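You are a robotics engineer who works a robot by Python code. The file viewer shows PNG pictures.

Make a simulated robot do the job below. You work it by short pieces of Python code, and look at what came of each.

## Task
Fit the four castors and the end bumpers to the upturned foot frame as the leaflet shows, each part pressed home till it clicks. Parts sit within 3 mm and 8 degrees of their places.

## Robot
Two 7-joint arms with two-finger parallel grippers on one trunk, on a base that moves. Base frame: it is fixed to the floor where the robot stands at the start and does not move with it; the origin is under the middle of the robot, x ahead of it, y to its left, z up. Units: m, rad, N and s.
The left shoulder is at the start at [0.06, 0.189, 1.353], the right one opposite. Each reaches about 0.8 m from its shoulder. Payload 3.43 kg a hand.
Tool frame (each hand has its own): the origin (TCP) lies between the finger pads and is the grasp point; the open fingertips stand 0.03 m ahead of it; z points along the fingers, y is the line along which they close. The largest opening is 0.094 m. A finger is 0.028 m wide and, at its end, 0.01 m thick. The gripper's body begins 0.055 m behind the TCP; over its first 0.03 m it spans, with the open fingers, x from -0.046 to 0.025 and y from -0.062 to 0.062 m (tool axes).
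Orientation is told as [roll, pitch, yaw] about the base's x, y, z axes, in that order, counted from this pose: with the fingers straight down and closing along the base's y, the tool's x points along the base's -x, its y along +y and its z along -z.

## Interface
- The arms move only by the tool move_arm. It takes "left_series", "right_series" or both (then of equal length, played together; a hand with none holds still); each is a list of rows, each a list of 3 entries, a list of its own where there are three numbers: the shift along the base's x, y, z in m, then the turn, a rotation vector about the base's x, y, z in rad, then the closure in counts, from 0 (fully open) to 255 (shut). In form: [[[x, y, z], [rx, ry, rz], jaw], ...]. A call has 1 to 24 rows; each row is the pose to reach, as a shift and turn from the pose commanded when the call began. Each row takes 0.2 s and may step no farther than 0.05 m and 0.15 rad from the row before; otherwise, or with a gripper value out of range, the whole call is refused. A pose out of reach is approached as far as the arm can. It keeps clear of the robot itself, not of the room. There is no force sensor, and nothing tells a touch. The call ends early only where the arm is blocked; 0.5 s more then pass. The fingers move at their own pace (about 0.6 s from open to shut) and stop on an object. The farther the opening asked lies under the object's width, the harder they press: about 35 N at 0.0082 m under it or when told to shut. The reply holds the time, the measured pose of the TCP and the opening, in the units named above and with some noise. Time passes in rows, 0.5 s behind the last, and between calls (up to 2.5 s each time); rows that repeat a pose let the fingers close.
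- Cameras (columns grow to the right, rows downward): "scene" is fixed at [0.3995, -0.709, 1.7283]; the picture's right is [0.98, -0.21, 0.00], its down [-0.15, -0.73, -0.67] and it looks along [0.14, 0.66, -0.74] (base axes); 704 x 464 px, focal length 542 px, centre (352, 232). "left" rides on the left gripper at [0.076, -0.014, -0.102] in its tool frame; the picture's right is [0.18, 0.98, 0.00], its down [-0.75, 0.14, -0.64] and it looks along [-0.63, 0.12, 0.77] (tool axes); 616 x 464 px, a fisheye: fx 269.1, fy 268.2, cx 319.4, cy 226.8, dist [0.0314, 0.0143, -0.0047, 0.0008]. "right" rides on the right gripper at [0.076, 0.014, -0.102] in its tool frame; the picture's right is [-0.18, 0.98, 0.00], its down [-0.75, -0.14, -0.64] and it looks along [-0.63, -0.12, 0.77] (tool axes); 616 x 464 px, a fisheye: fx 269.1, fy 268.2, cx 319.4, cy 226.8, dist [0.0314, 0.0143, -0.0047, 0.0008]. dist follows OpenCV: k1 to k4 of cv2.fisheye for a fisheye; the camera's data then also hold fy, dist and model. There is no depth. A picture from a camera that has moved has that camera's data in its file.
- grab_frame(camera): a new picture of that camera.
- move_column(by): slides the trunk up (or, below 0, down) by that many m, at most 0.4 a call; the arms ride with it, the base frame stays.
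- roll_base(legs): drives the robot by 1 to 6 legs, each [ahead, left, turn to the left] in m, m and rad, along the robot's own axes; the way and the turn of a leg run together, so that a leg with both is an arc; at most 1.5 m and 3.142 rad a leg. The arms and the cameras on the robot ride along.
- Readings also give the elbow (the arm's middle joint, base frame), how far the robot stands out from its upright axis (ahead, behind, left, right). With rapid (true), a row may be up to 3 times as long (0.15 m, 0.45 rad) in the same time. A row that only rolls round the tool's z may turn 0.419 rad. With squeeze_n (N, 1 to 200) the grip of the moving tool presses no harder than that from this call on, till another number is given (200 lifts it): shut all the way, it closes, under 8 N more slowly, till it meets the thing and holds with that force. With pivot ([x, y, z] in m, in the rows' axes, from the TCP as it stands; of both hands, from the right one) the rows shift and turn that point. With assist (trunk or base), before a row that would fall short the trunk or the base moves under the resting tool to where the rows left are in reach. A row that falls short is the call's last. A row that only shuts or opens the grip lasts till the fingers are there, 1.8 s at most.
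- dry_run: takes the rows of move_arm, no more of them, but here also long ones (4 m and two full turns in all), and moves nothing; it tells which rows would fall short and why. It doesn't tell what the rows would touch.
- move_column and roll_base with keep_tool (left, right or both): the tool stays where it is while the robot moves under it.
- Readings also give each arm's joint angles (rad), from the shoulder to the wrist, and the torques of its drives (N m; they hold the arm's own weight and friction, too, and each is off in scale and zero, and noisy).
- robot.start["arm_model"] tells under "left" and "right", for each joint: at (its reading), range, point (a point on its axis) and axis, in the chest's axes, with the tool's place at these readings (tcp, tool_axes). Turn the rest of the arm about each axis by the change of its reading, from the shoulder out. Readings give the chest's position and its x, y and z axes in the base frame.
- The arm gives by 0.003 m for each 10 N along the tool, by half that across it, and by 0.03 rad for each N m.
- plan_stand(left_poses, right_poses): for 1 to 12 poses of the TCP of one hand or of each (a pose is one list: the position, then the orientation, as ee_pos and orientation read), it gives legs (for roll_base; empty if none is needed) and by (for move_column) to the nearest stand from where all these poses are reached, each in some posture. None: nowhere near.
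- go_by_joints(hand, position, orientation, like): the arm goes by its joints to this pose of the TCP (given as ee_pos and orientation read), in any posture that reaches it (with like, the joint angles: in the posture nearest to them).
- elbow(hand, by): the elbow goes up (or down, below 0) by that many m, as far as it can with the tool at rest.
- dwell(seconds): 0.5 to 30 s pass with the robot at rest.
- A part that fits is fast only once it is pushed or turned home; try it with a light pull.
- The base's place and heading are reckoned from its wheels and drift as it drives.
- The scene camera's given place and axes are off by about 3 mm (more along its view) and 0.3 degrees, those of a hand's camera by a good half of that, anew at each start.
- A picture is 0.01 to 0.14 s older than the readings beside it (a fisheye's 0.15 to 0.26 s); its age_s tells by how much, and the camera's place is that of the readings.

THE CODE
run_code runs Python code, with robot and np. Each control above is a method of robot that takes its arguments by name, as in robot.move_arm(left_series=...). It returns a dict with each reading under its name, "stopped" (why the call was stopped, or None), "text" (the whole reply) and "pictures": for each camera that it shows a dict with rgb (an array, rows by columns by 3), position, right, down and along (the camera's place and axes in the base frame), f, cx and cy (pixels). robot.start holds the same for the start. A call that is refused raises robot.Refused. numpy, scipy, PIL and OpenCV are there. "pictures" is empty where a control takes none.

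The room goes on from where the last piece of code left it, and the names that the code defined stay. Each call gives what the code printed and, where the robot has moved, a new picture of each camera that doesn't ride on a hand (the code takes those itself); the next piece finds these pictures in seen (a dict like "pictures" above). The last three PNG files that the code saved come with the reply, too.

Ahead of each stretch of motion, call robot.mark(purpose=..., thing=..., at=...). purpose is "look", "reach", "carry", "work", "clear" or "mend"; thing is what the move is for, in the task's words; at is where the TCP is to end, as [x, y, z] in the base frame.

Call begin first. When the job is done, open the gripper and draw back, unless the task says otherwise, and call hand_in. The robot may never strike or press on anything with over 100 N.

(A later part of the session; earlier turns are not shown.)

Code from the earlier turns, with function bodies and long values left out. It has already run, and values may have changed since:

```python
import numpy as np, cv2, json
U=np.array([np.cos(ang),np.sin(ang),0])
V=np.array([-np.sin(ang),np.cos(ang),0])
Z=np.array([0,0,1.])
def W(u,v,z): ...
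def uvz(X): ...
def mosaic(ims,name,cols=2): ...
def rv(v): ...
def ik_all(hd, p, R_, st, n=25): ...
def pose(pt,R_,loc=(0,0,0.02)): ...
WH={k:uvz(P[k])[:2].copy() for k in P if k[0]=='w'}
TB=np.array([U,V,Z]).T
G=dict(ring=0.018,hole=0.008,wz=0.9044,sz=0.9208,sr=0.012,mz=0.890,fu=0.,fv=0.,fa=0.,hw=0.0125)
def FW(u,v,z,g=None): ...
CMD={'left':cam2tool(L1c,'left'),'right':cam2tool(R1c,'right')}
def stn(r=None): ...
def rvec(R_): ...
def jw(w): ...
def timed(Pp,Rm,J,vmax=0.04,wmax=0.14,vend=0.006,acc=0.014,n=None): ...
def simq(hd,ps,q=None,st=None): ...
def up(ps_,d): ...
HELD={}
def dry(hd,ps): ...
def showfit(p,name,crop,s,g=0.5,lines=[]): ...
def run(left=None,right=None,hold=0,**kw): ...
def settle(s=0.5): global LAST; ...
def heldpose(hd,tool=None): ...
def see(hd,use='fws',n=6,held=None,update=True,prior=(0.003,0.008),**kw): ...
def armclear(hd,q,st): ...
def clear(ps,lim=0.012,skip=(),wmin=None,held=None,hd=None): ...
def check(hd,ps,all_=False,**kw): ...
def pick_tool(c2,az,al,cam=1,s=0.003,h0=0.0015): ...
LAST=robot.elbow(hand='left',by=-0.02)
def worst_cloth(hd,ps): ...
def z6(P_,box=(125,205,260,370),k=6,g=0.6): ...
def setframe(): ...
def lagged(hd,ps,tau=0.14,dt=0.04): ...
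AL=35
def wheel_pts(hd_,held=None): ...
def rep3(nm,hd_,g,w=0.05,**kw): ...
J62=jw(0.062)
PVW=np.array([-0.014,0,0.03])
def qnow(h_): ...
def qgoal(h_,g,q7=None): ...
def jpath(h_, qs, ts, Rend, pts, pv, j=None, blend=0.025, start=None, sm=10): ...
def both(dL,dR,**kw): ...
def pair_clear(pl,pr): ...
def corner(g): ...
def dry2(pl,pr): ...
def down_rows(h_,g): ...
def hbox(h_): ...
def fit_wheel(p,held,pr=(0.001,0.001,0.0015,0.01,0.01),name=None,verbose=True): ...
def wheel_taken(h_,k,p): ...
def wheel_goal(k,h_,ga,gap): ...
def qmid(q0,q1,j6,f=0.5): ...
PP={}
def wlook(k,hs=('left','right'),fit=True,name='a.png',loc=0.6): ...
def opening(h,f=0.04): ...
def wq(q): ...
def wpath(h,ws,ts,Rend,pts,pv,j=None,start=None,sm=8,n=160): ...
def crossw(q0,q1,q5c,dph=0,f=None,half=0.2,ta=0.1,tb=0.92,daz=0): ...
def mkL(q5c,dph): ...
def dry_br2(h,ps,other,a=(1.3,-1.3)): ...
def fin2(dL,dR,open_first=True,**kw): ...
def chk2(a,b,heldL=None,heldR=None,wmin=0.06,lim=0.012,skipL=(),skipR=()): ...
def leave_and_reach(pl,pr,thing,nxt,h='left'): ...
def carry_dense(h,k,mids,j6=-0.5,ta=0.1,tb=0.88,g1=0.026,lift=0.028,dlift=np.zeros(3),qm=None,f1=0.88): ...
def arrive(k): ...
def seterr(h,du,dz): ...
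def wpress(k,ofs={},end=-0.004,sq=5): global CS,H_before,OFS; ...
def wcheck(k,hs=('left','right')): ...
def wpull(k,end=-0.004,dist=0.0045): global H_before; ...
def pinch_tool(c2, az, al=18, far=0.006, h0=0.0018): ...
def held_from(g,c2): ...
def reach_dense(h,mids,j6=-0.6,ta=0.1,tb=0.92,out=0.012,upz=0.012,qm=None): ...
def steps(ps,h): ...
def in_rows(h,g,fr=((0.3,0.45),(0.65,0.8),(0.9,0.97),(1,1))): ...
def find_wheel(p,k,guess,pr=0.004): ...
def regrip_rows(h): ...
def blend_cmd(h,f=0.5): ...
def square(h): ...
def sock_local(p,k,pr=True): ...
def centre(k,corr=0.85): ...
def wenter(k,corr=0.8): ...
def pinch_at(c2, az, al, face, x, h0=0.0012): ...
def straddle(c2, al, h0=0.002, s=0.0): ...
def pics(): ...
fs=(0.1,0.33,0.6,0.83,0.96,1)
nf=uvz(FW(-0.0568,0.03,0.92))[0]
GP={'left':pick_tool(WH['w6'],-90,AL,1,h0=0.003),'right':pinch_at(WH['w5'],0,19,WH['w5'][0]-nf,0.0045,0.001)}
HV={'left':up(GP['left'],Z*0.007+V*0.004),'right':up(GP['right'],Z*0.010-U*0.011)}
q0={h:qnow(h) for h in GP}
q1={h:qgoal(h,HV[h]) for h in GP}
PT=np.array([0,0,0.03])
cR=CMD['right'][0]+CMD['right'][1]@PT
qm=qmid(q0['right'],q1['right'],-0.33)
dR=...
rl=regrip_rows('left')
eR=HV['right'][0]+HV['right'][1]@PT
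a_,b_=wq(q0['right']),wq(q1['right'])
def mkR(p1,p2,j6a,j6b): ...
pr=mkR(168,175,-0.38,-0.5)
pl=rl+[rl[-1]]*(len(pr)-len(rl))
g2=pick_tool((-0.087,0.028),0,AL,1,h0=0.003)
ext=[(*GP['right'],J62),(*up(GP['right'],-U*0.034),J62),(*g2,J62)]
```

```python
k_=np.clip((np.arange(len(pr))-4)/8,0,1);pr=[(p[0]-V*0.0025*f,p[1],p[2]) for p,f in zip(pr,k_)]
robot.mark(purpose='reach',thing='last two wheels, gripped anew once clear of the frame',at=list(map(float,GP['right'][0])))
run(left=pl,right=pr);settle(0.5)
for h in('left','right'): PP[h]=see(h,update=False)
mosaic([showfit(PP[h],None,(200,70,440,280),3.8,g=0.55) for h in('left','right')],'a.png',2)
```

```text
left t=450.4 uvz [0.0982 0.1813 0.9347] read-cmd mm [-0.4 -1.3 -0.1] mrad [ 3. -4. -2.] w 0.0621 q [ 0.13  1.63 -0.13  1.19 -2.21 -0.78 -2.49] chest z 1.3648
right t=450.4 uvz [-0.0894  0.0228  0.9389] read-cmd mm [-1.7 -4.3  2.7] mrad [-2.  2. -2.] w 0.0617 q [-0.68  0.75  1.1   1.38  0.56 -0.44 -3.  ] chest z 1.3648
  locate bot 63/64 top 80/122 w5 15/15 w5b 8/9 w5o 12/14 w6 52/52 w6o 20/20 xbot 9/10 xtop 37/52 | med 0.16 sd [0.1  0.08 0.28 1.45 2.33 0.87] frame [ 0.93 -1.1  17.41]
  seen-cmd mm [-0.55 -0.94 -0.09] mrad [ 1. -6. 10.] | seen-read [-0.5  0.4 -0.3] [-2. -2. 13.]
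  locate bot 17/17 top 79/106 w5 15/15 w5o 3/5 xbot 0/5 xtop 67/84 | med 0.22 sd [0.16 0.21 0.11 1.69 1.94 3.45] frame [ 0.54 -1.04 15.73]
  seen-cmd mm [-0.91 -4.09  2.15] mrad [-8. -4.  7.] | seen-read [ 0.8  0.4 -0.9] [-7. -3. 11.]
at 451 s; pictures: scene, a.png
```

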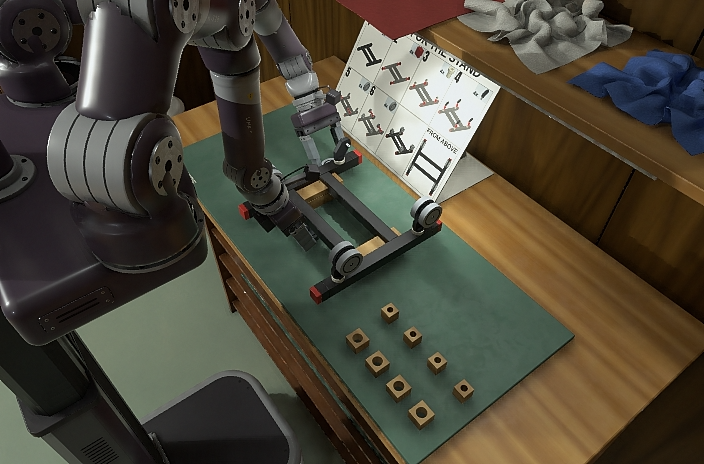

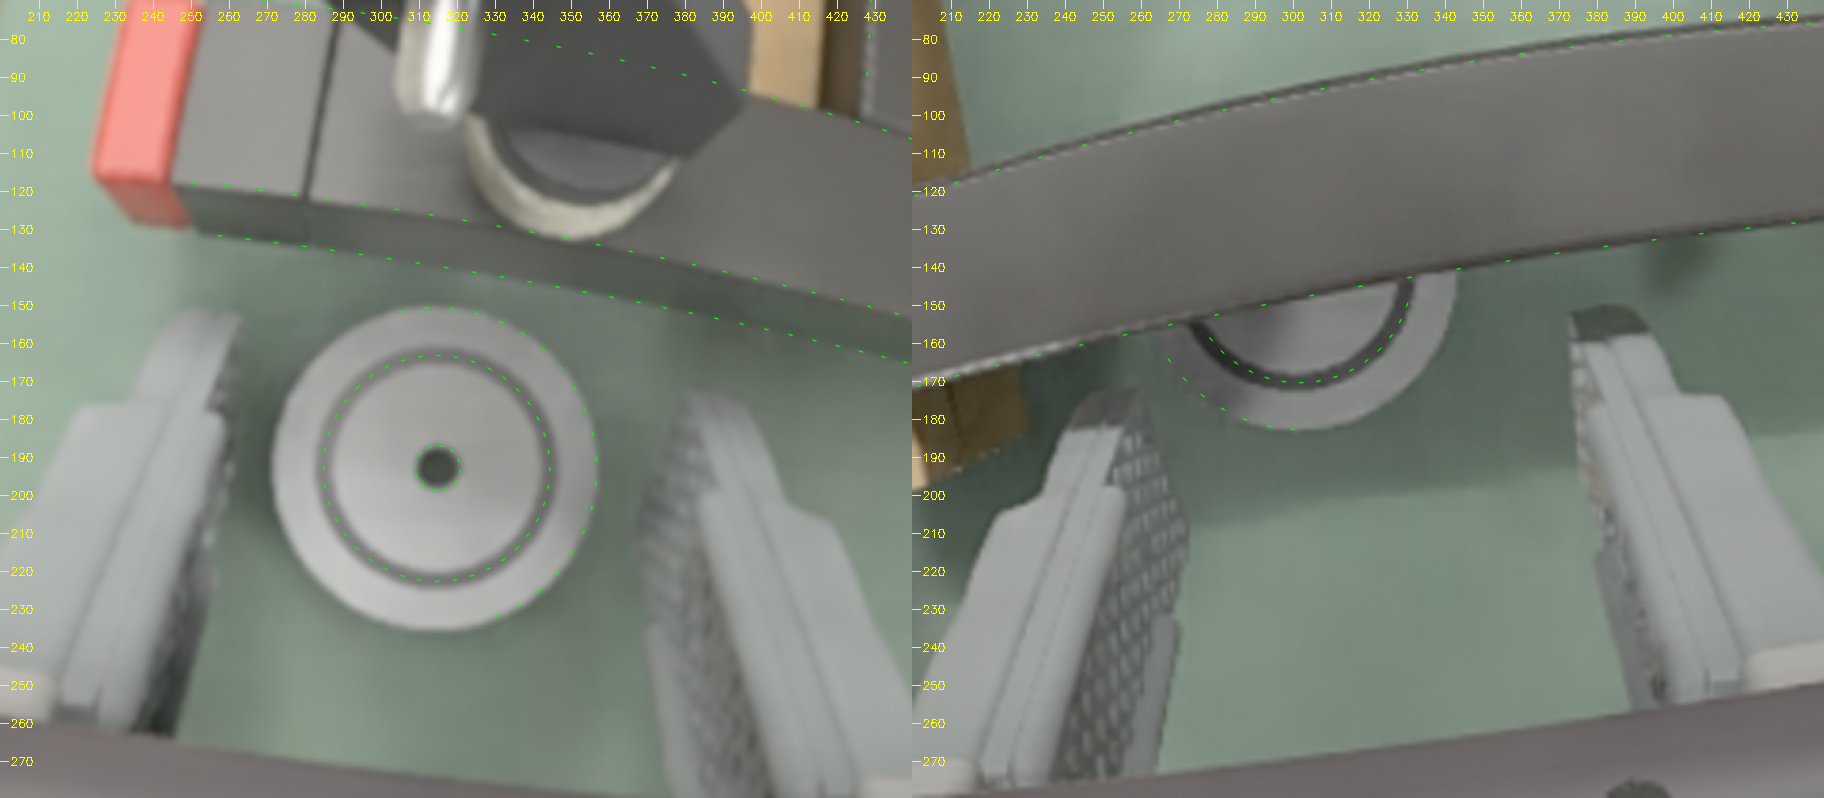

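```python
setframe();print(G['fu'],G['fv'],G['fa']);w5=WH.pop('w5')
PP['left']=see('left',update=False);setframe()
PP['right']=see('right',update=False,use='f');find_wheel(PP['right'],'w5',w5)
nf=uvz(FW(-0.0568,WH['w5'][1],0.92))[0];print('near face',nf,'centre inside',WH['w5'][0]-nf)
showfit(PP['right'],'a.png',(120,40,520,300),3.5,g=0.55);
```

```text
-0.0008266270272019519 0.0005507105569497531 0.0036192484800403094
  locate bot 65/65 top 83/121 w6 52/52 w6o 20/20 xbot 9/11 xtop 37/52 | med 0.16 sd [0.11 0.09 0.29 1.67 2.57 2.68] frame [-0.88  0.27  4.05]
  seen-cmd mm [-0.62 -1.01 -0.66] mrad [ 6. -1. -4.] | seen-read [-0.3  0.2 -0.8] [ 3.  3. -2.]
  locate bot 24/24 top 79/107 xbot 0/5 xtop 68/83 | med 0.24 sd [0.69 0.78 0.1  1.73 1.91 3.59] frame [-0.74  0.65  4.37]
  seen-cmd mm [-1.95 -1.6   2.23] mrad [-7. -2. -4.] | seen-read [-0.2  2.9 -0.8] [-6. -2.  0.]
  wheel w5 [-0.0538  0.0325] moved from guess [-0.9  2.9] 35 40
near face -0.057685888114828034 centre inside 0.003848628538246371
at 451 s; pictures: a.png
```

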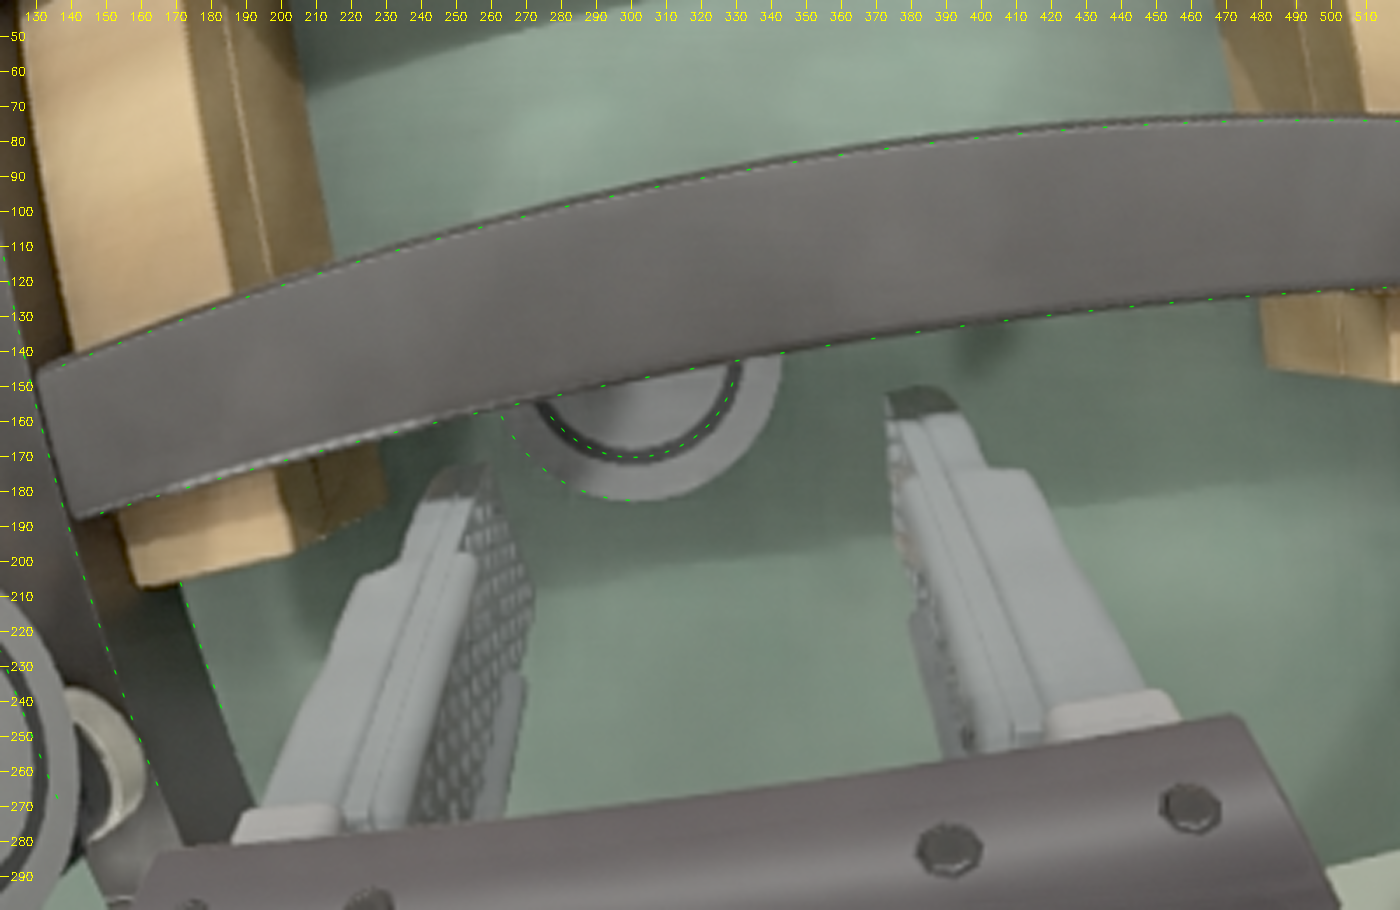

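```python
blend_cmd('right',0.5);CMD['right']=up(CMD['right'],Z*0.0003)
GP['right']=pinch_at((WH['w5'][0],0.0317),0,21,WH['w5'][0]-nf,0.0048,0.001)
c=CMD['right'];g=GP['right'];e=rvec(g[1]@c[1].T);a,b=corner(c),corner(g);d=(b-a)@TB;print(d)
rs=[(*pose(a+U*d[0]*fu+V*d[1]*fv+Z*d[2]*fz,rv(e*fv)@c[1],PVW),jw(0.058)) for fu,fv,fz in((0.1,0.55,0.3),(0.35,0.95,0.65),(0.68,1,0.9),(0.92,1,1),(1,1,1))]+[(*g,255)]
print(clear(rs[:-1],hd='right',lim=0.012),dry('right',rs))
run(right=rs,squeeze_n=6);settle(0.5)
PP['right']=see('right',update=False,use='f');print(LAST['right_gripper_width'],np.round(uvz(PP['right']['tool'][0]+PP['right']['tool'][1]@np.array([0.014,0,0.03])),4))
showfit(PP['right'],'a.png',(200,80,440,280),5,g=0.55);
```

```text
[ 0.0129  0.0062 -0.0125]
{'fing-c1': (6.3, 2), 'fing-x-1': (2.4, 4), 'fing-mat': (1.0, 3), 'fing-w5': (4.2, 3)} every row is in reach
right t=453.2 uvz [-0.0775  0.0306  0.925 ] read-cmd mm [-0.8 -1.1 -1.2] mrad [-1.  3. -5.] w 0.0479 q [-0.67  0.86  1.    1.36  0.56 -0.43 -3.02] chest z 1.3647
  locate bot 21/21 top 71/80 xbot 6/6 xtop 73/85 | med 0.24 sd [0.69 0.76 0.1  1.35 1.77 3.59] frame [-0.71  0.54  4.83]
  seen-cmd mm [-0.79  1.83 -1.35] mrad [-9.  5. -1.] | seen-read [ 0.   3.  -0.2] [-8.  2.  4.]
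0.0482 [-0.0537  0.0335  0.9018]
at 454 s; pictures: scene, a.png
```

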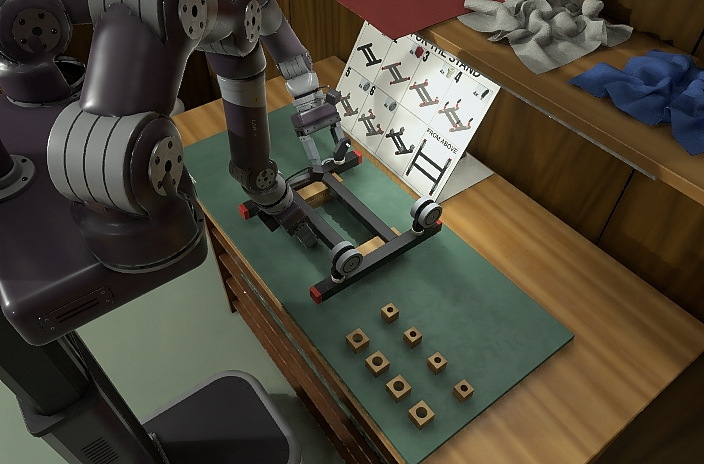

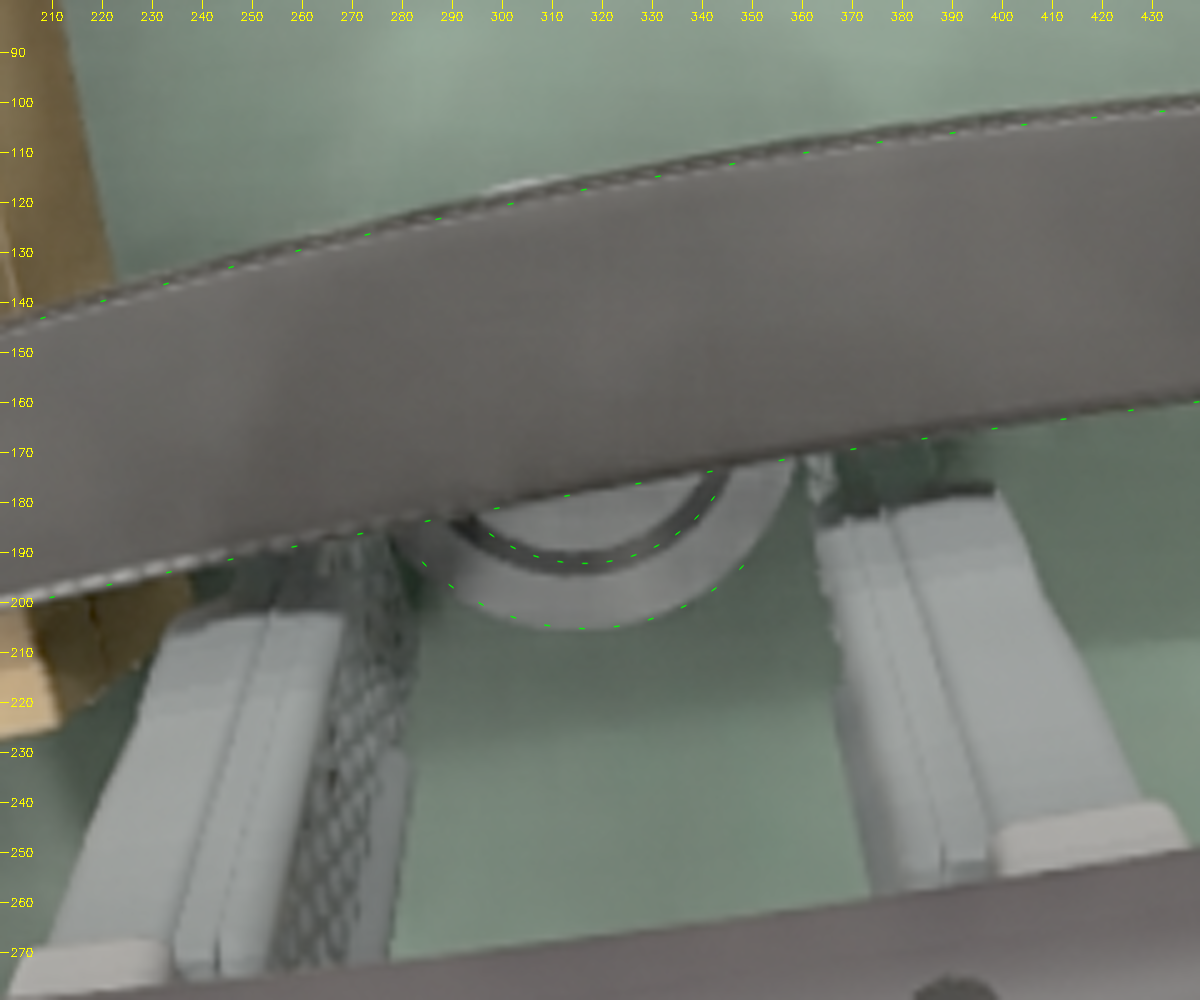

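```python
c=CMD['right'];d=-U*0.035-V*0.005
rs=[(c[0]+d*f+Z*0.0006,c[1],255) for f in fs];print(dry('right',rs))
robot.mark(purpose='work',thing='wheel lying under the crossbar',at=list(map(float,rs[-1][0])))
run(right=rs);settle(0.5);setframe();WH.pop('w5')
p=PP['right']=see('right',update=False,use='f');print(LAST['right_gripper_width'])
find_wheel(p,'w5',(-0.0885,0.028));showfit(p,'a.png',(200,80,440,280),5,g=0.55)
for az in(0,-6,-12): rep3('regrip az%d'%az,'right',pick_tool(WH['w5'],az,AL,1,h0=0.003),w=0.062)
```

```text
every row is in reach
right t=455.4 uvz [-0.111   0.0257  0.9266] read-cmd mm [ 0.7 -1.  -0.2] mrad [-1.  3. -5.] w 0.0482 q [-0.74  0.81  1.08  1.41  0.53 -0.5  -2.91] chest z 1.3647
  locate bot 32/32 top 59/71 xbot 19/19 xtop 59/73 | med 0.27 sd [0.69 0.81 0.11 1.94 2.1  3.6 ] frame [-0.88  0.5   4.68]
  seen-cmd mm [-0.21  1.08 -0.85] mrad [-2.  4. -2.] | seen-read [-0.7  2.  -0.7] [-1.  1.  3.]
0.0482
  wheel w5 [-0.0882  0.0285] moved from guess [0.3 0.5] 70 88
regrip az0 r ph 187..205 mg 0.26 q [-0.8  1.1  0.7  1.7  0.6 -0.9 -2.8] {} worst 68 {'fing-mat': (3.0, 0), 'fing-w5': (7.0, 0)}
regrip az-6 r ph 187..202 mg 0.28 q [-0.9  1.1  0.7  1.6  0.7 -0.8 -2.8] {} worst 69 {'fing-c1': (9.5, 0), 'fing-mat': (3.0, 0), 'fing-w5': (7.0, 0)}
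regrip az-12 r ph 175..200 mg 0.29 q [-0.9  1.1  0.7  1.6  0.9 -0.8 -2.8] {} worst 55 {'fing-c1': (9.6, 0), 'fing-x-1': (7.7, 0), 'fing-mat': (3.0, 0), 'fing-w5': (7.0, 0)}
at 456 s; pictures: scene, a.png
```

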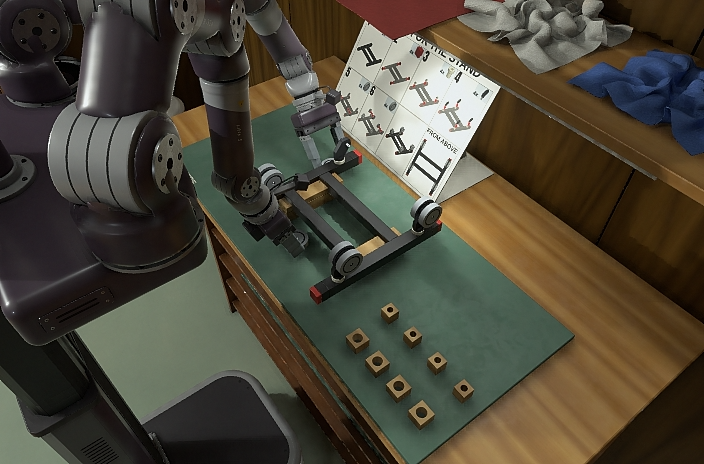

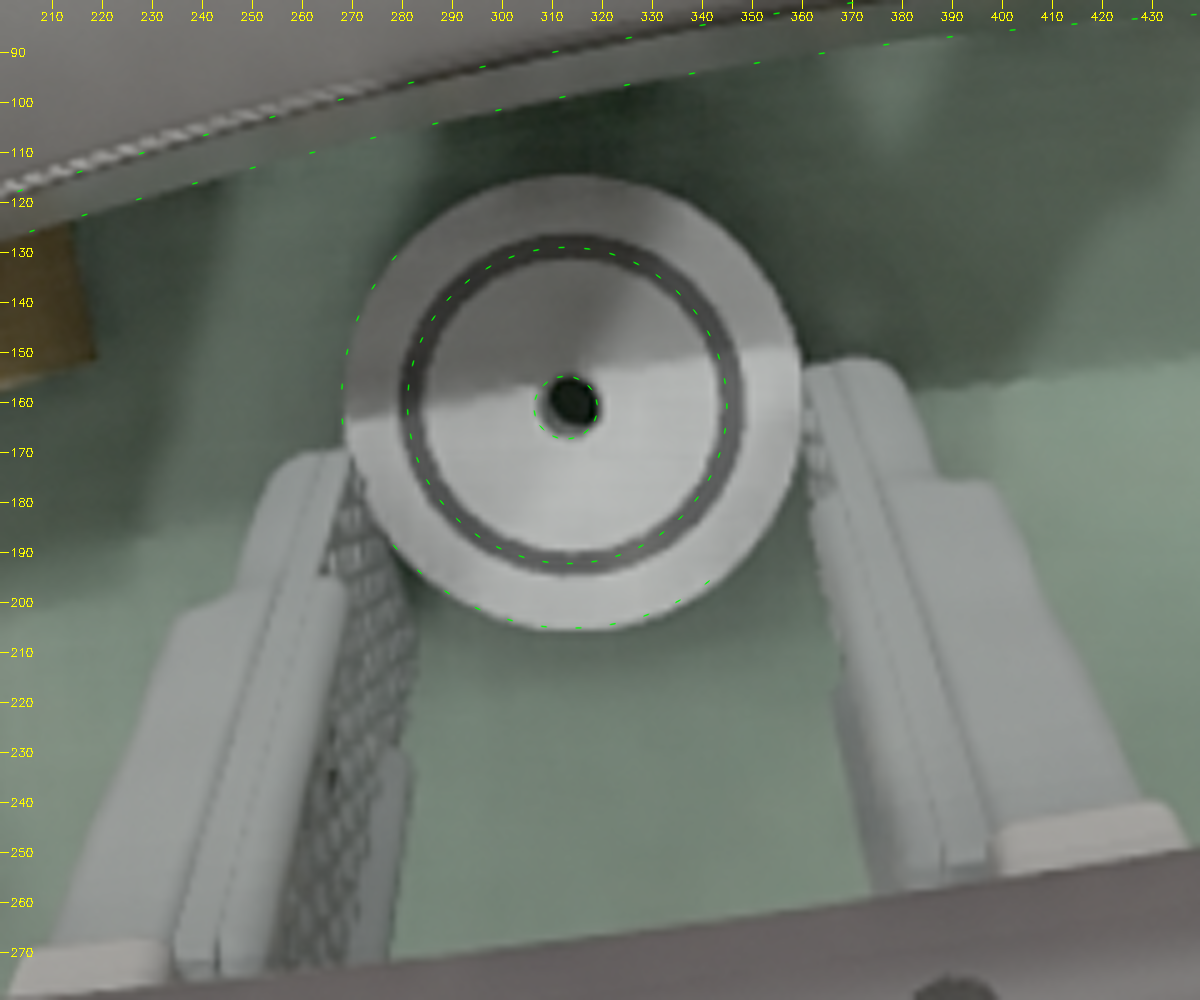

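```python
blend_cmd('right',0.5)
GP['right']=pick_tool(WH['w5'],-3,AL,1,h0=0.003);HV['right']=up(GP['right'],Z*0.007-U*0.004)
rs=regrip_rows('right');print(steps(rs,'right'))
if check('right',rs):
    robot.mark(purpose='reach',thing='wheel drawn out from under the crossbar',at=list(map(float,GP['right'][0])))
    run(right=rs);settle(0.5)
    w5=WH.pop('w5');p=see('right',update=False,use='f');find_wheel(p,'w5',w5);PP['right']=see('right',update=False)
    showfit(PP['right'],'a.png',(200,80,440,280),5,g=0.55)
```

```text
(np.float64(0.004809741202317647), np.float64(0.08326875470775626))
right rows 6 q_end [-0.86  1.08  0.73  1.67  0.65 -0.85 -2.78] maxerr 0.0000 0.000 {'chest': 0.066} {'fing-mat': (0.7, 0), 'fing-w5': (6.2, 0)} | every row is in reach
right t=457.6 uvz [-0.1004  0.0264  0.9347] read-cmd mm [ 0.5 -2.6 -0.1] mrad [3. 4. 1.] w 0.0623 q [-0.86  0.86  1.11  1.39  0.71 -0.76 -2.88] chest z 1.3647
  locate bot 24/26 top 103/116 xbot 10/33 xtop 80/91 | med 0.25 sd [0.69 0.79 0.12 1.52 1.79 3.63] frame [-0.85  0.47  5.31]
  seen-cmd mm [-0.52  0.35 -1.  ] mrad [-6. -1. -2.] | seen-read [-0.9  3.3 -0.9] [-9. -5. -5.]
  wheel w5 [-0.0892  0.0283] moved from guess [-1.  -0.2] 96 96
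  locate bot 23/26 top 102/114 w5 46/52 w5o 20/20 w6o 7/7 xbot 10/33 xtop 80/91 | med 0.28 sd [0.09 0.09 0.11 1.27 1.67 1.94] frame [-0.76  0.78  7.22]
  seen-cmd mm [-0.45  0.56 -1.06] mrad [-7. -2. -1.] | seen-read [-0.8  3.5 -1. ] [-9. -5. -3.]
at 458 s; pictures: scene, a.png
```

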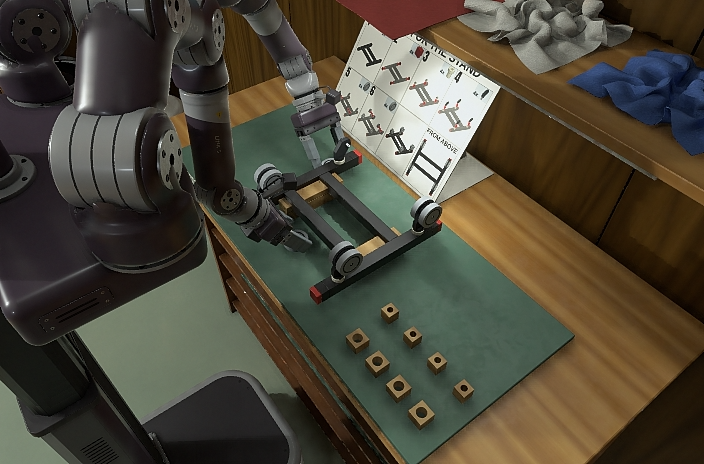

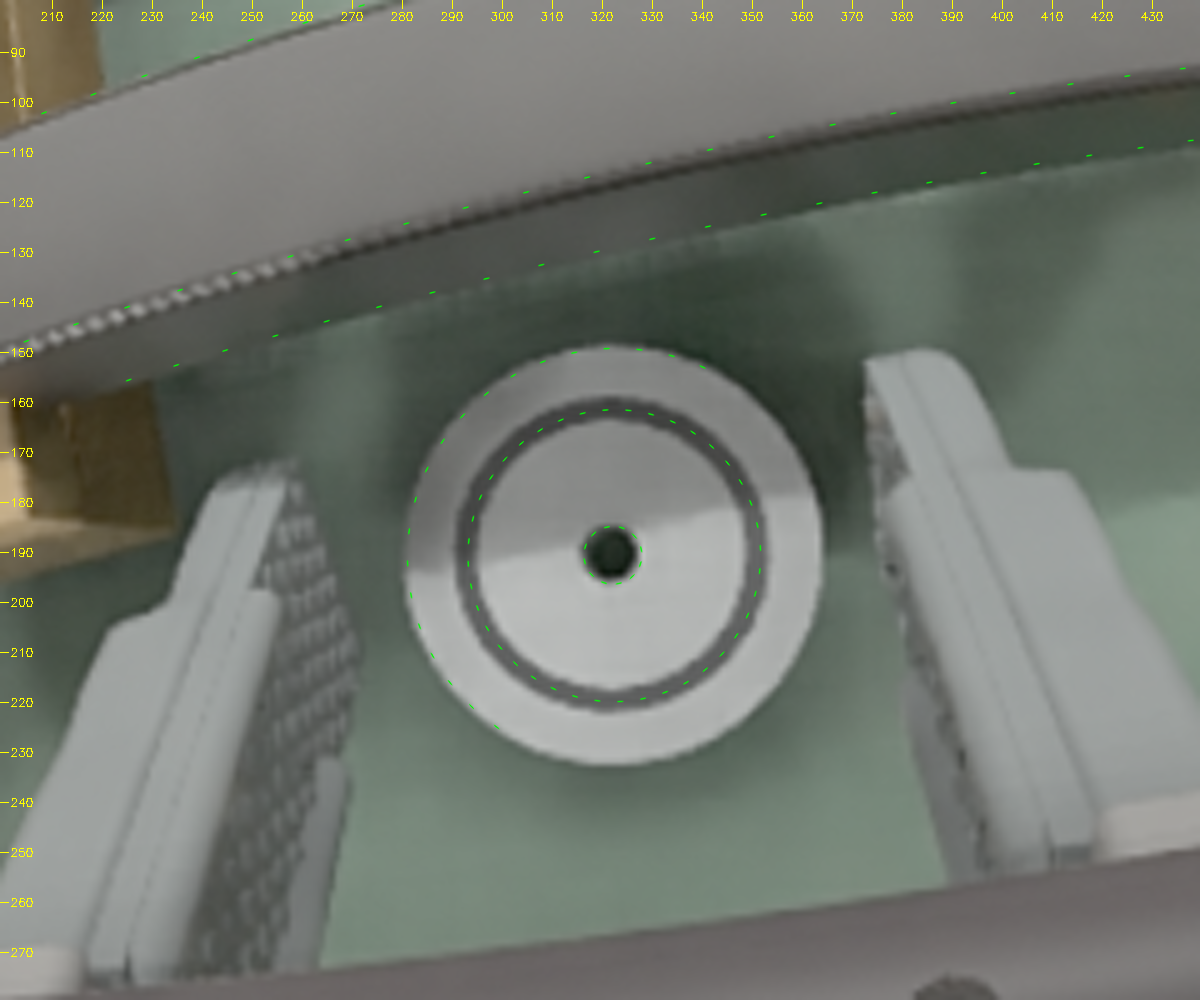

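```python
setframe();blend_cmd('right',0.6)
PP['left']=see('left',update=False);blend_cmd('left',0.4)
a,b=down_rows('left',GP['left']),down_rows('right',GP['right']);print(clear(a[:-1],hd='left'),clear(b[:-1],hd='right'),dry2(a,b))
run(left=a,right=b,squeeze_n=200);settle(0.5)
for h,k in(('left','w6'),('right','w5')):
    setframe();PP[h]=see(h,update=False);print(LAST[h+'_gripper_width']);wheel_taken(h,k,PP[h]);square(h)
mosaic([z6(PP[h],(120,300,230,410),4.5,0.6) for h in('left','right')],'a.png',2)
```

```text
locate bot 63/63 top 80/121 w6 52/52 w6o 20/20 xbot 9/9 xtop 37/52 | med 0.17 sd [0.11 0.09 0.3  1.71 2.61 2.68] frame [-0.84  0.28  3.89]
  seen-cmd mm [-0.47 -0.91 -0.77] mrad [ 7.  0. -5.] | seen-read [-0.1  0.2 -0.9] [ 4.  4. -3.]
{'fing-t1': (10.1, 0), 'fing-bFL': (10.1, 0), 'fing-mat': (3.0, 3), 'fing-w6': (6.9, 0)} {'fing-c1': (10.5, 1), 'fing-x-1': (11.2, 0), 'fing-mat': (3.0, 3), 'fing-w5': (6.7, 0)} every row is in reach
left t=460.0 uvz [0.1011 0.177  0.9292] read-cmd mm [ 2.6 -1.7  1.4] mrad [-9.  3.  4.] w 0.0474 q [ 0.12  1.66 -0.13  1.14 -2.22 -0.8  -2.46] chest z 1.3649
right t=460.0 uvz [-0.0958  0.0273  0.928 ] read-cmd mm [ 1.1 -1.7  0.2] mrad [8. 2. 2.] w 0.0487 q [-0.84  0.89  1.11  1.36  0.69 -0.76 -2.89] chest z 1.3649
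  locate bot 64/64 top 86/119 w6 48/52 w6o 15/15 xbot 13/14 xtop 38/50 | med 0.21 sd [0.09 0.08 0.27 1.66 2.38 2.64] frame [-1.56 -0.2   4.29]
  seen-cmd mm [-0.26 -0.99 -0.38] mrad [ 0. 10.  3.] | seen-read [-2.7  0.6 -1.8] [10.  7. -2.]
0.0474
  wheel fit [-0.03  0.29 -1.21 -1.36  2.03] sd [0.04 0.05 0.21 9.57 9.27] 98 98 | corner over inner face 3.6, behind centre 2.1, y -0.2
  locate bot 25/26 top 85/101 w5 45/52 w5o 14/16 xbot 10/29 xtop 77/91 | med 0.29 sd [0.08 0.09 0.11 1.53 1.73 3.28] frame [-1.12  0.64  4.27]
  seen-cmd mm [-0.07  0.3   0.35] mrad [-4. -4. -4.] | seen-read [-1.3  2.1  0.1] [-12.  -6.  -6.]
0.0487
  wheel fit [-0.22  0.01 -0.12 -7.26  4.12] sd [0.05 0.05 0.22 9.66 9.41] 98 100 | corner over inner face 3.2, behind centre 2.3, y 0.4
at 460 s; pictures: scene, a.png
```

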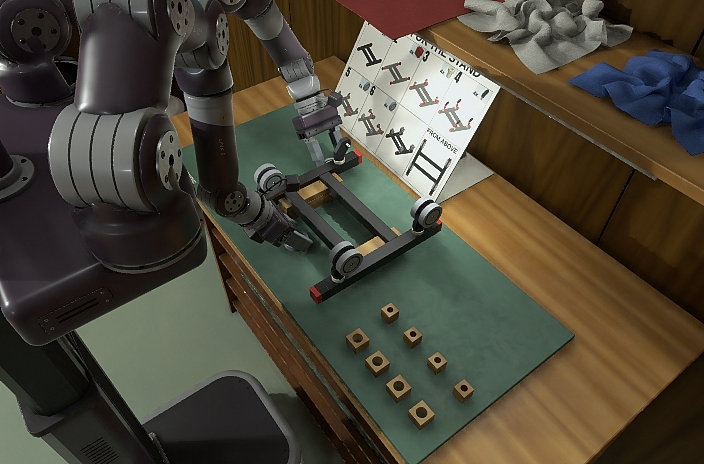

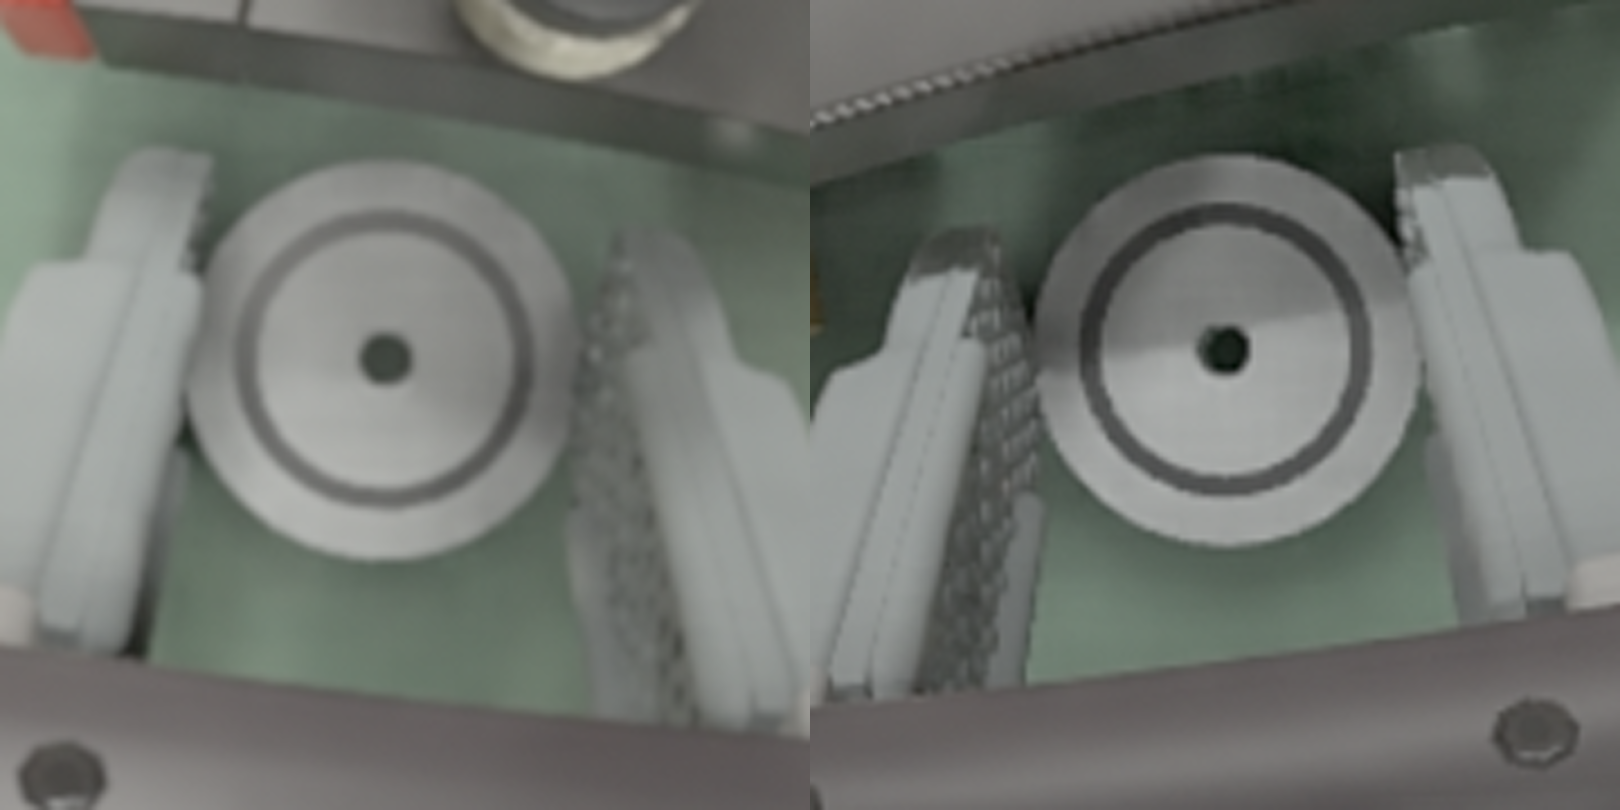

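```python
setframe()
GM={h:wheel_goal('FL',h,21,0.018) for h in('left','right')}
q0={h:qnow(h) for h in GM};q1={h:qgoal(h,GM[h]) for h in GM};print({h:np.round(q1[h],2) for h in GM})
qm=qmid(q0['left'],q1['left'],-1.05);qm[4]+=0.2;qm[6]-=0.2
dL=carry_dense('left','FL',[(0.35,W(0.082,0.2,0.955)),(0.65,W(0.088,0.192,0.985))],g1=0.028,lift=0.018,dlift=V*0.014-U*0.004,ta=0.06,qm=qm)
dR=carry_dense('right','FL',[(0.27,W(-0.085,0.022,0.975)),(0.5,W(-0.01,0.05,1.015)),(0.74,W(0.075,0.09,1.005))],j6=-0.8,g1=0.02,lift=0.028,dlift=-U*0.01,ta=0.08,tb=0.9,f1=0.9)
pl,pr=both(dL,dR,vmax=0.044,wmax=0.147);chk2(pl,pr,wheel_pts('left'),wheel_pts('right'),wmin=0.048,lim=0.018);print(worst_cloth('left',pl),worst_cloth('right',pr),steps(pl,'left'),steps(pr,'right'))
for i,(p,o) in enumerate(zip(pr,simq('right',pr))): print(i,np.round(uvz(heldpose('right',p[:2])[0]),3),np.round(p[1][:,2]@TB,2),np.round(o[0],2),round(armclear('right',o[0],stn())['chest']*1e3),np.round(uvz(heldpose('left',pl[i][:2])[0]),3))
```

```text
{'left': array([ 0.27,  1.36,  0.41,  0.94, -1.85, -1.07,  0.06]), 'right': array([-0.1 ,  1.31,  0.46,  0.98, -1.5 , -0.92,  0.03])}
left 24 [ 0.27  1.42  0.25  1.07 -1.83 -1.06  0.03] err 0.0000 {'cloth': 0.02} {'fing-t1': (13.4, 0), 'fing-bFL': (16.3, 0), 'fing-mat': (9.7, 0), 'held-t1': (14.1, 0), 'held-mat': (6.1, 0), 'held-mFLa': (12.0, 23), 'held-msFL': (17.4, 23), 'held-mFLc': (15.0, 23)} 
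   lag {'fing-t1': (11.8, 1), 'fing-bFL': (14.0, 0), 'fing-mat': (3.6, 0), 'held-t1': (13.8, 3), 'held-mat': (-0.1, 0), 'held-mFLa': (12.3, 63), 'held-mFLc': (15.4, 63), 'held-msFL': (17.8, 63)}
right 24 [-0.1   1.37  0.29  1.11 -1.48 -0.93 -0.01] err 0.0000 {'cloth': 0.038, 'chest': 0.059} {'fing-c1': (18.0, 0), 'fing-x-1': (13.4, 0), 'fing-mat': (9.2, 0), 'held-x-1': (13.3, 4), 'held-mat': (5.8, 0), 'cam-wFRl': (9.2, 18), 'cam-mFRa': (16.2, 19), 'held-mFLa': (10.5, 20), 'held-mFLc': (13.4, 23), 'held-msFL': (16.3, 23), 'held-mFLp': (17.2, 23)} 
   lag {'fing-c1': (16.4, 0), 'fing-x-1': (12.8, 1), 'fing-mat': (4.1, 0), 'held-x-1': (13.0, 13), 'held-mat': (0.8, 0), 'cam-wFRl': (9.0, 49), 'held-mFLa': (10.3, 54), 'cam-mFRa': (15.6, 52), 'held-mFLc': (13.6, 63), 'held-msFL': (16.5, 63), 'held-mFLp': (17.3, 63)}
arm-arm 0.054 at 23, hand-hand 0.053
every row is in reach
[24, 23, 24, 26, 21, 24, 28, 33, 37, 35, 40, 41, 41, 40, 40, 40, 39, 38, 35, 33, 32, 32, 33, 35] [169, 169, 161, 149, 133, 122, 102, 90, 75, 68, 72, 76, 69, 71, 70, 67, 62, 57, 49, 43, 36, 35, 37, 37] (np.float64(0.01065918572868561), np.float64(0.1417411156167714)) (np.float64(0.02063244214047024), np.float64(0.10623967380981628))
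0 [-0.093  0.029  0.898] [ 0.57 -0.03 -0.82] [-0.86  0.93  0.99  1.47  0.7  -0.79 -2.86] 67 [0.097 0.176 0.898]
1 [-0.098  0.029  0.912] [ 0.57 -0.02 -0.82] [-0.87  0.91  0.95  1.57  0.66 -0.82 -2.79] 61 [0.095 0.182 0.907]
2 [-0.099  0.028  0.924] [ 0.58  0.03 -0.82] [-0.84  0.87  0.96  1.63  0.57 -0.87 -2.67] 59 [0.093 0.186 0.914]
3 [-0.098  0.028  0.935] [ 0.58  0.08 -0.81] [-0.79  0.82  0.99  1.68  0.46 -0.93 -2.55] 60 [0.091 0.19  0.922]
4 [-0.095  0.027  0.947] [ 0.58  0.14 -0.8 ] [-0.72  0.78  1.01  1.72  0.34 -0.98 -2.44] 62 [0.088 0.193 0.93 ]
5 [-0.092  0.025  0.959] [ 0.58  0.2  -0.79] [-0.64  0.74  1.02  1.76  0.22 -1.04 -2.34] 65 [0.085 0.196 0.938]
6 [-0.088  0.023  0.97 ] [ 0.58  0.26 -0.77] [-0.56  0.72  1.03  1.8   0.1  -1.09 -2.26] 69 [0.083 0.199 0.946]
7 [-0.083  0.022  0.979] [ 0.58  0.31 -0.75] [-0.46  0.7   1.04  1.82 -0.02 -1.13 -2.19] 75 [0.082 0.2   0.952]
8 [-0.075  0.023  0.987] [ 0.57  0.37 -0.73] [-0.38  0.7   1.02  1.83 -0.14 -1.14 -2.11] 84 [0.082 0.2   0.958]
9 [-0.063  0.027  0.996] [ 0.56  0.42 -0.71] [-0.3   0.7   0.99  1.83 -0.26 -1.13 -2.02] 98 [0.082 0.2   0.963]
10 [-0.048  0.033  1.005] [ 0.55  0.47 -0.69] [-0.25  0.7   0.95  1.81 -0.37 -1.11 -1.91] 116 [0.083 0.199 0.968]
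11 [-0.032  0.04   1.011] [ 0.53  0.52 -0.67] [-0.2   0.73  0.9   1.79 -0.47 -1.08 -1.79] 135 [0.084 0.198 0.973]
12 [-0.016  0.048  1.015] [ 0.52  0.57 -0.64] [-0.17  0.76  0.85  1.75 -0.58 -1.05 -1.65] 156 [0.084 0.197 0.977]
13 [-0.     0.054  1.015] [ 0.5   0.62 -0.61] [-0.14  0.82  0.8   1.69 -0.68 -1.04 -1.5 ] 176 [0.086 0.195 0.98 ]
14 [0.016 0.062 1.014] [ 0.47  0.66 -0.59] [-0.12  0.88  0.74  1.63 -0.78 -1.03 -1.34] 198 [0.087 0.194 0.983]
15 [0.034 0.07  1.012] [ 0.44  0.7  -0.56] [-0.1   0.96  0.68  1.56 -0.88 -1.01 -1.17] 222 [0.088 0.192 0.985]
16 [0.052 0.079 1.009] [ 0.41  0.74 -0.54] [-0.1   1.03  0.6   1.48 -0.98 -0.99 -0.98] 240 [0.09  0.189 0.986]
17 [0.069 0.087 1.006] [ 0.37  0.77 -0.52] [-0.09  1.11  0.53  1.4  -1.09 -0.97 -0.78] 251 [0.095 0.185 0.988]
18 [0.083 0.094 1.003] [ 0.32  0.79 -0.52] [-0.09  1.19  0.45  1.33 -1.2  -0.96 -0.57] 259 [0.1   0.18  0.989]
19 [0.097 0.099 0.998] [ 0.28  0.81 -0.52] [-0.09  1.27  0.38  1.25 -1.3  -0.95 -0.37] 261 [0.105 0.174 0.99 ]
20 [0.105 0.103 0.994] [ 0.25  0.82 -0.52] [-0.09  1.32  0.33  1.19 -1.38 -0.94 -0.21] 261 [0.108 0.169 0.99 ]
21 [0.11  0.105 0.992] [ 0.22  0.82 -0.53] [-0.09  1.35  0.3   1.15 -1.44 -0.93 -0.1 ] 260 [0.111 0.165 0.991]
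22 [0.111 0.106 0.99 ] [ 0.2   0.82 -0.53] [-0.09  1.37  0.29  1.13 -1.47 -0.93 -0.03] 260 [0.111 0.161 0.99 ]
23 [0.111 0.108 0.988] [ 0.2   0.82 -0.54] [-0.1   1.37  0.29  1.11 -1.48 -0.93 -0.01] 259 [0.111 0.154 0.988]
at 460 s; pictures: scene
```

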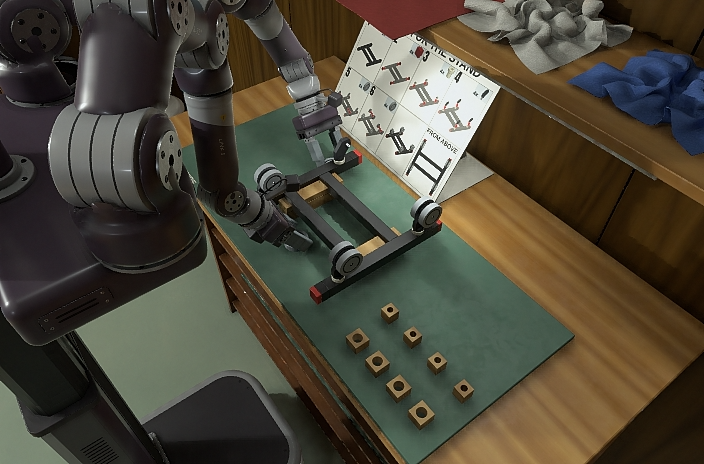

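```python
dR=carry_dense('right','FL',[(0.27,W(-0.085,0.024,0.975)),(0.5,W(-0.012,0.064,1.018)),(0.74,W(0.068,0.097,1.007))],j6=-0.8,g1=0.02,lift=0.028,dlift=-U*0.01,ta=0.08,tb=0.9,f1=0.9)
pl,pr=both(dL,dR,vmax=0.044,wmax=0.147)
cl_=clear(lagged('right',pr)[6:],hd='right',held=wheel_pts('right'),wmin=0.048,lim=0.018);print(cl_,steps(pr,'right'));pair_clear(pl,pr);d_=dry2(pl,pr);print(d_)
if d_.startswith('every') and min(v[0] for v in cl_.values())>9.5 and len(pl)<=24:
    robot.mark(purpose='carry',thing='two wheels to the far-left castor',at=list(map(float,GM['left'][0])))
    run(left=pl,right=pr);settle(0.5)
    for h in('left','right'):
        p=see(h,held=hbox(h),update=False);HELD[h],_=fit_wheel(p,HELD[h],pr=(0.001,0.001,0.0015,0.005,0.005))
    wlook('FL',loc=0.85)
```

```text
{'fing-x-1': (17.5, 0), 'held-x-1': (12.9, 7), 'cam-wFRl': (14.2, 43), 'held-mFLa': (9.1, 48), 'cam-mFRa': (17.8, 47), 'held-mFLc': (13.6, 57), 'held-msFL': (16.5, 57), 'held-mFLp': (17.3, 57)} (np.float64(0.01879185213736559), np.float64(0.10623647312862702))
arm-arm 0.054 at 23, hand-hand 0.053
every row is in reach
at 460 s; pictures: scene
```

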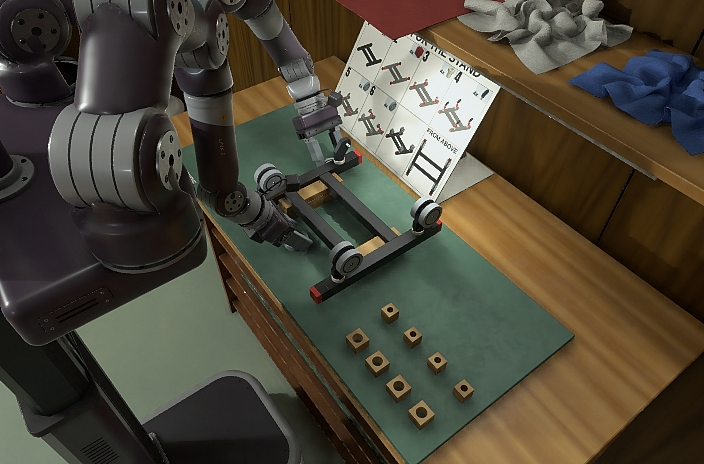

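```python
robot.mark(purpose='carry',thing='two wheels to the far-left castor',at=list(map(float,GM['left'][0])))
run(left=pl,right=pr);settle(0.5)
for h in('left','right'):
    p=see(h,held=hbox(h),update=False);HELD[h],_=fit_wheel(p,HELD[h],pr=(0.001,0.001,0.0015,0.005,0.005))
wlook('FL',loc=0.85)
```

```text
left t=465.9 uvz [0.1097 0.1909 0.996 ] read-cmd mm [1.8 0.6 1.1] mrad [5. 1. 5.] w 0.0474 q [ 0.27  1.56 -0.09  1.31 -1.81 -1.05 -0.02] chest z 1.365
right t=465.9 uvz [0.1097 0.0681 0.9945] read-cmd mm [ 0.8 -3.7 -0.9] mrad [ 1.  1. -5.] w 0.0484 q [-0.09  1.29  0.47  1.01 -1.49 -0.93  0.01] chest z 1.365
  locate bot 37/41 top 91/144 xbot 14/14 xtop 64/85 | med 0.23 sd [1.32 1.   0.23 0.92 1.72 4.9 ] frame [-1.29  0.26  7.45]
  seen-cmd mm [7.75 4.65 2.88] mrad [ 2.  7. -8.] | seen-read [6.3 3.9 1.9] [ -2.   6. -11.]
  wheel fit [-0.06 -0.05 -0.16 -0.44 -0.33] sd [0.05 0.07 0.26 4.97 4.95] 69 98 | corner over inner face 3.8, behind centre 2.1, y -0.1
  locate bot 17/17 top 97/125 xbot 1/4 xtop 59/60 | med 0.19 sd [0.86 0.96 0.18 1.84 0.84 4.  ] frame [-1.24  0.26  7.14]
  seen-cmd mm [-1.06  0.1   0.15] mrad [2. 2. 1.] | seen-read [-1.9  3.8  1.1] [0. 2. 8.]
  wheel fit [ 0.12  0.05  0.05 -1.35  0.97] sd [0.04 0.05 0.22 4.96 4.92] 92 100 | corner over inner face 3.2, behind centre 2.2, y 0.6
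  seen-cmd mm [7.5  4.87 2.98] mrad [ 2.  7. -7.] | seen-read [6.  4.2 2. ] [ -2.   7. -10.]
  wheel fit [-0.   -0.    0.01 -0.12 -0.1 ] sd [0.04 0.06 0.24 2.99 2.99] 70 98 | corner over inner face 3.8, behind centre 2.1, y -0.1
  socket local [-0.96  0.08 -0.22] dr 0.51 29 48
  => left du 10.14 dz 2.88 gap 22.36 tilt [  2.   0. -15.] w 0.0474
  seen-cmd mm [-1.76  0.24  0.05] mrad [2. 2. 2.] | seen-read [-2.6  3.9  0.9] [ 1.  2. 10.]
  wheel fit [-0.01  0.   -0.02 -0.49  0.33] sd [0.04 0.05 0.21 2.99 2.98] 92 100 | corner over inner face 3.2, behind centre 2.2, y 0.6
  socket local [-1.08 -0.01  0.59] dr 0.11 32 48
  => right du 0.44 dz 0.17 gap 17.97 tilt [ 2. -0. -6.] w 0.0484
at 466 s; pictures: scene, a.png
```

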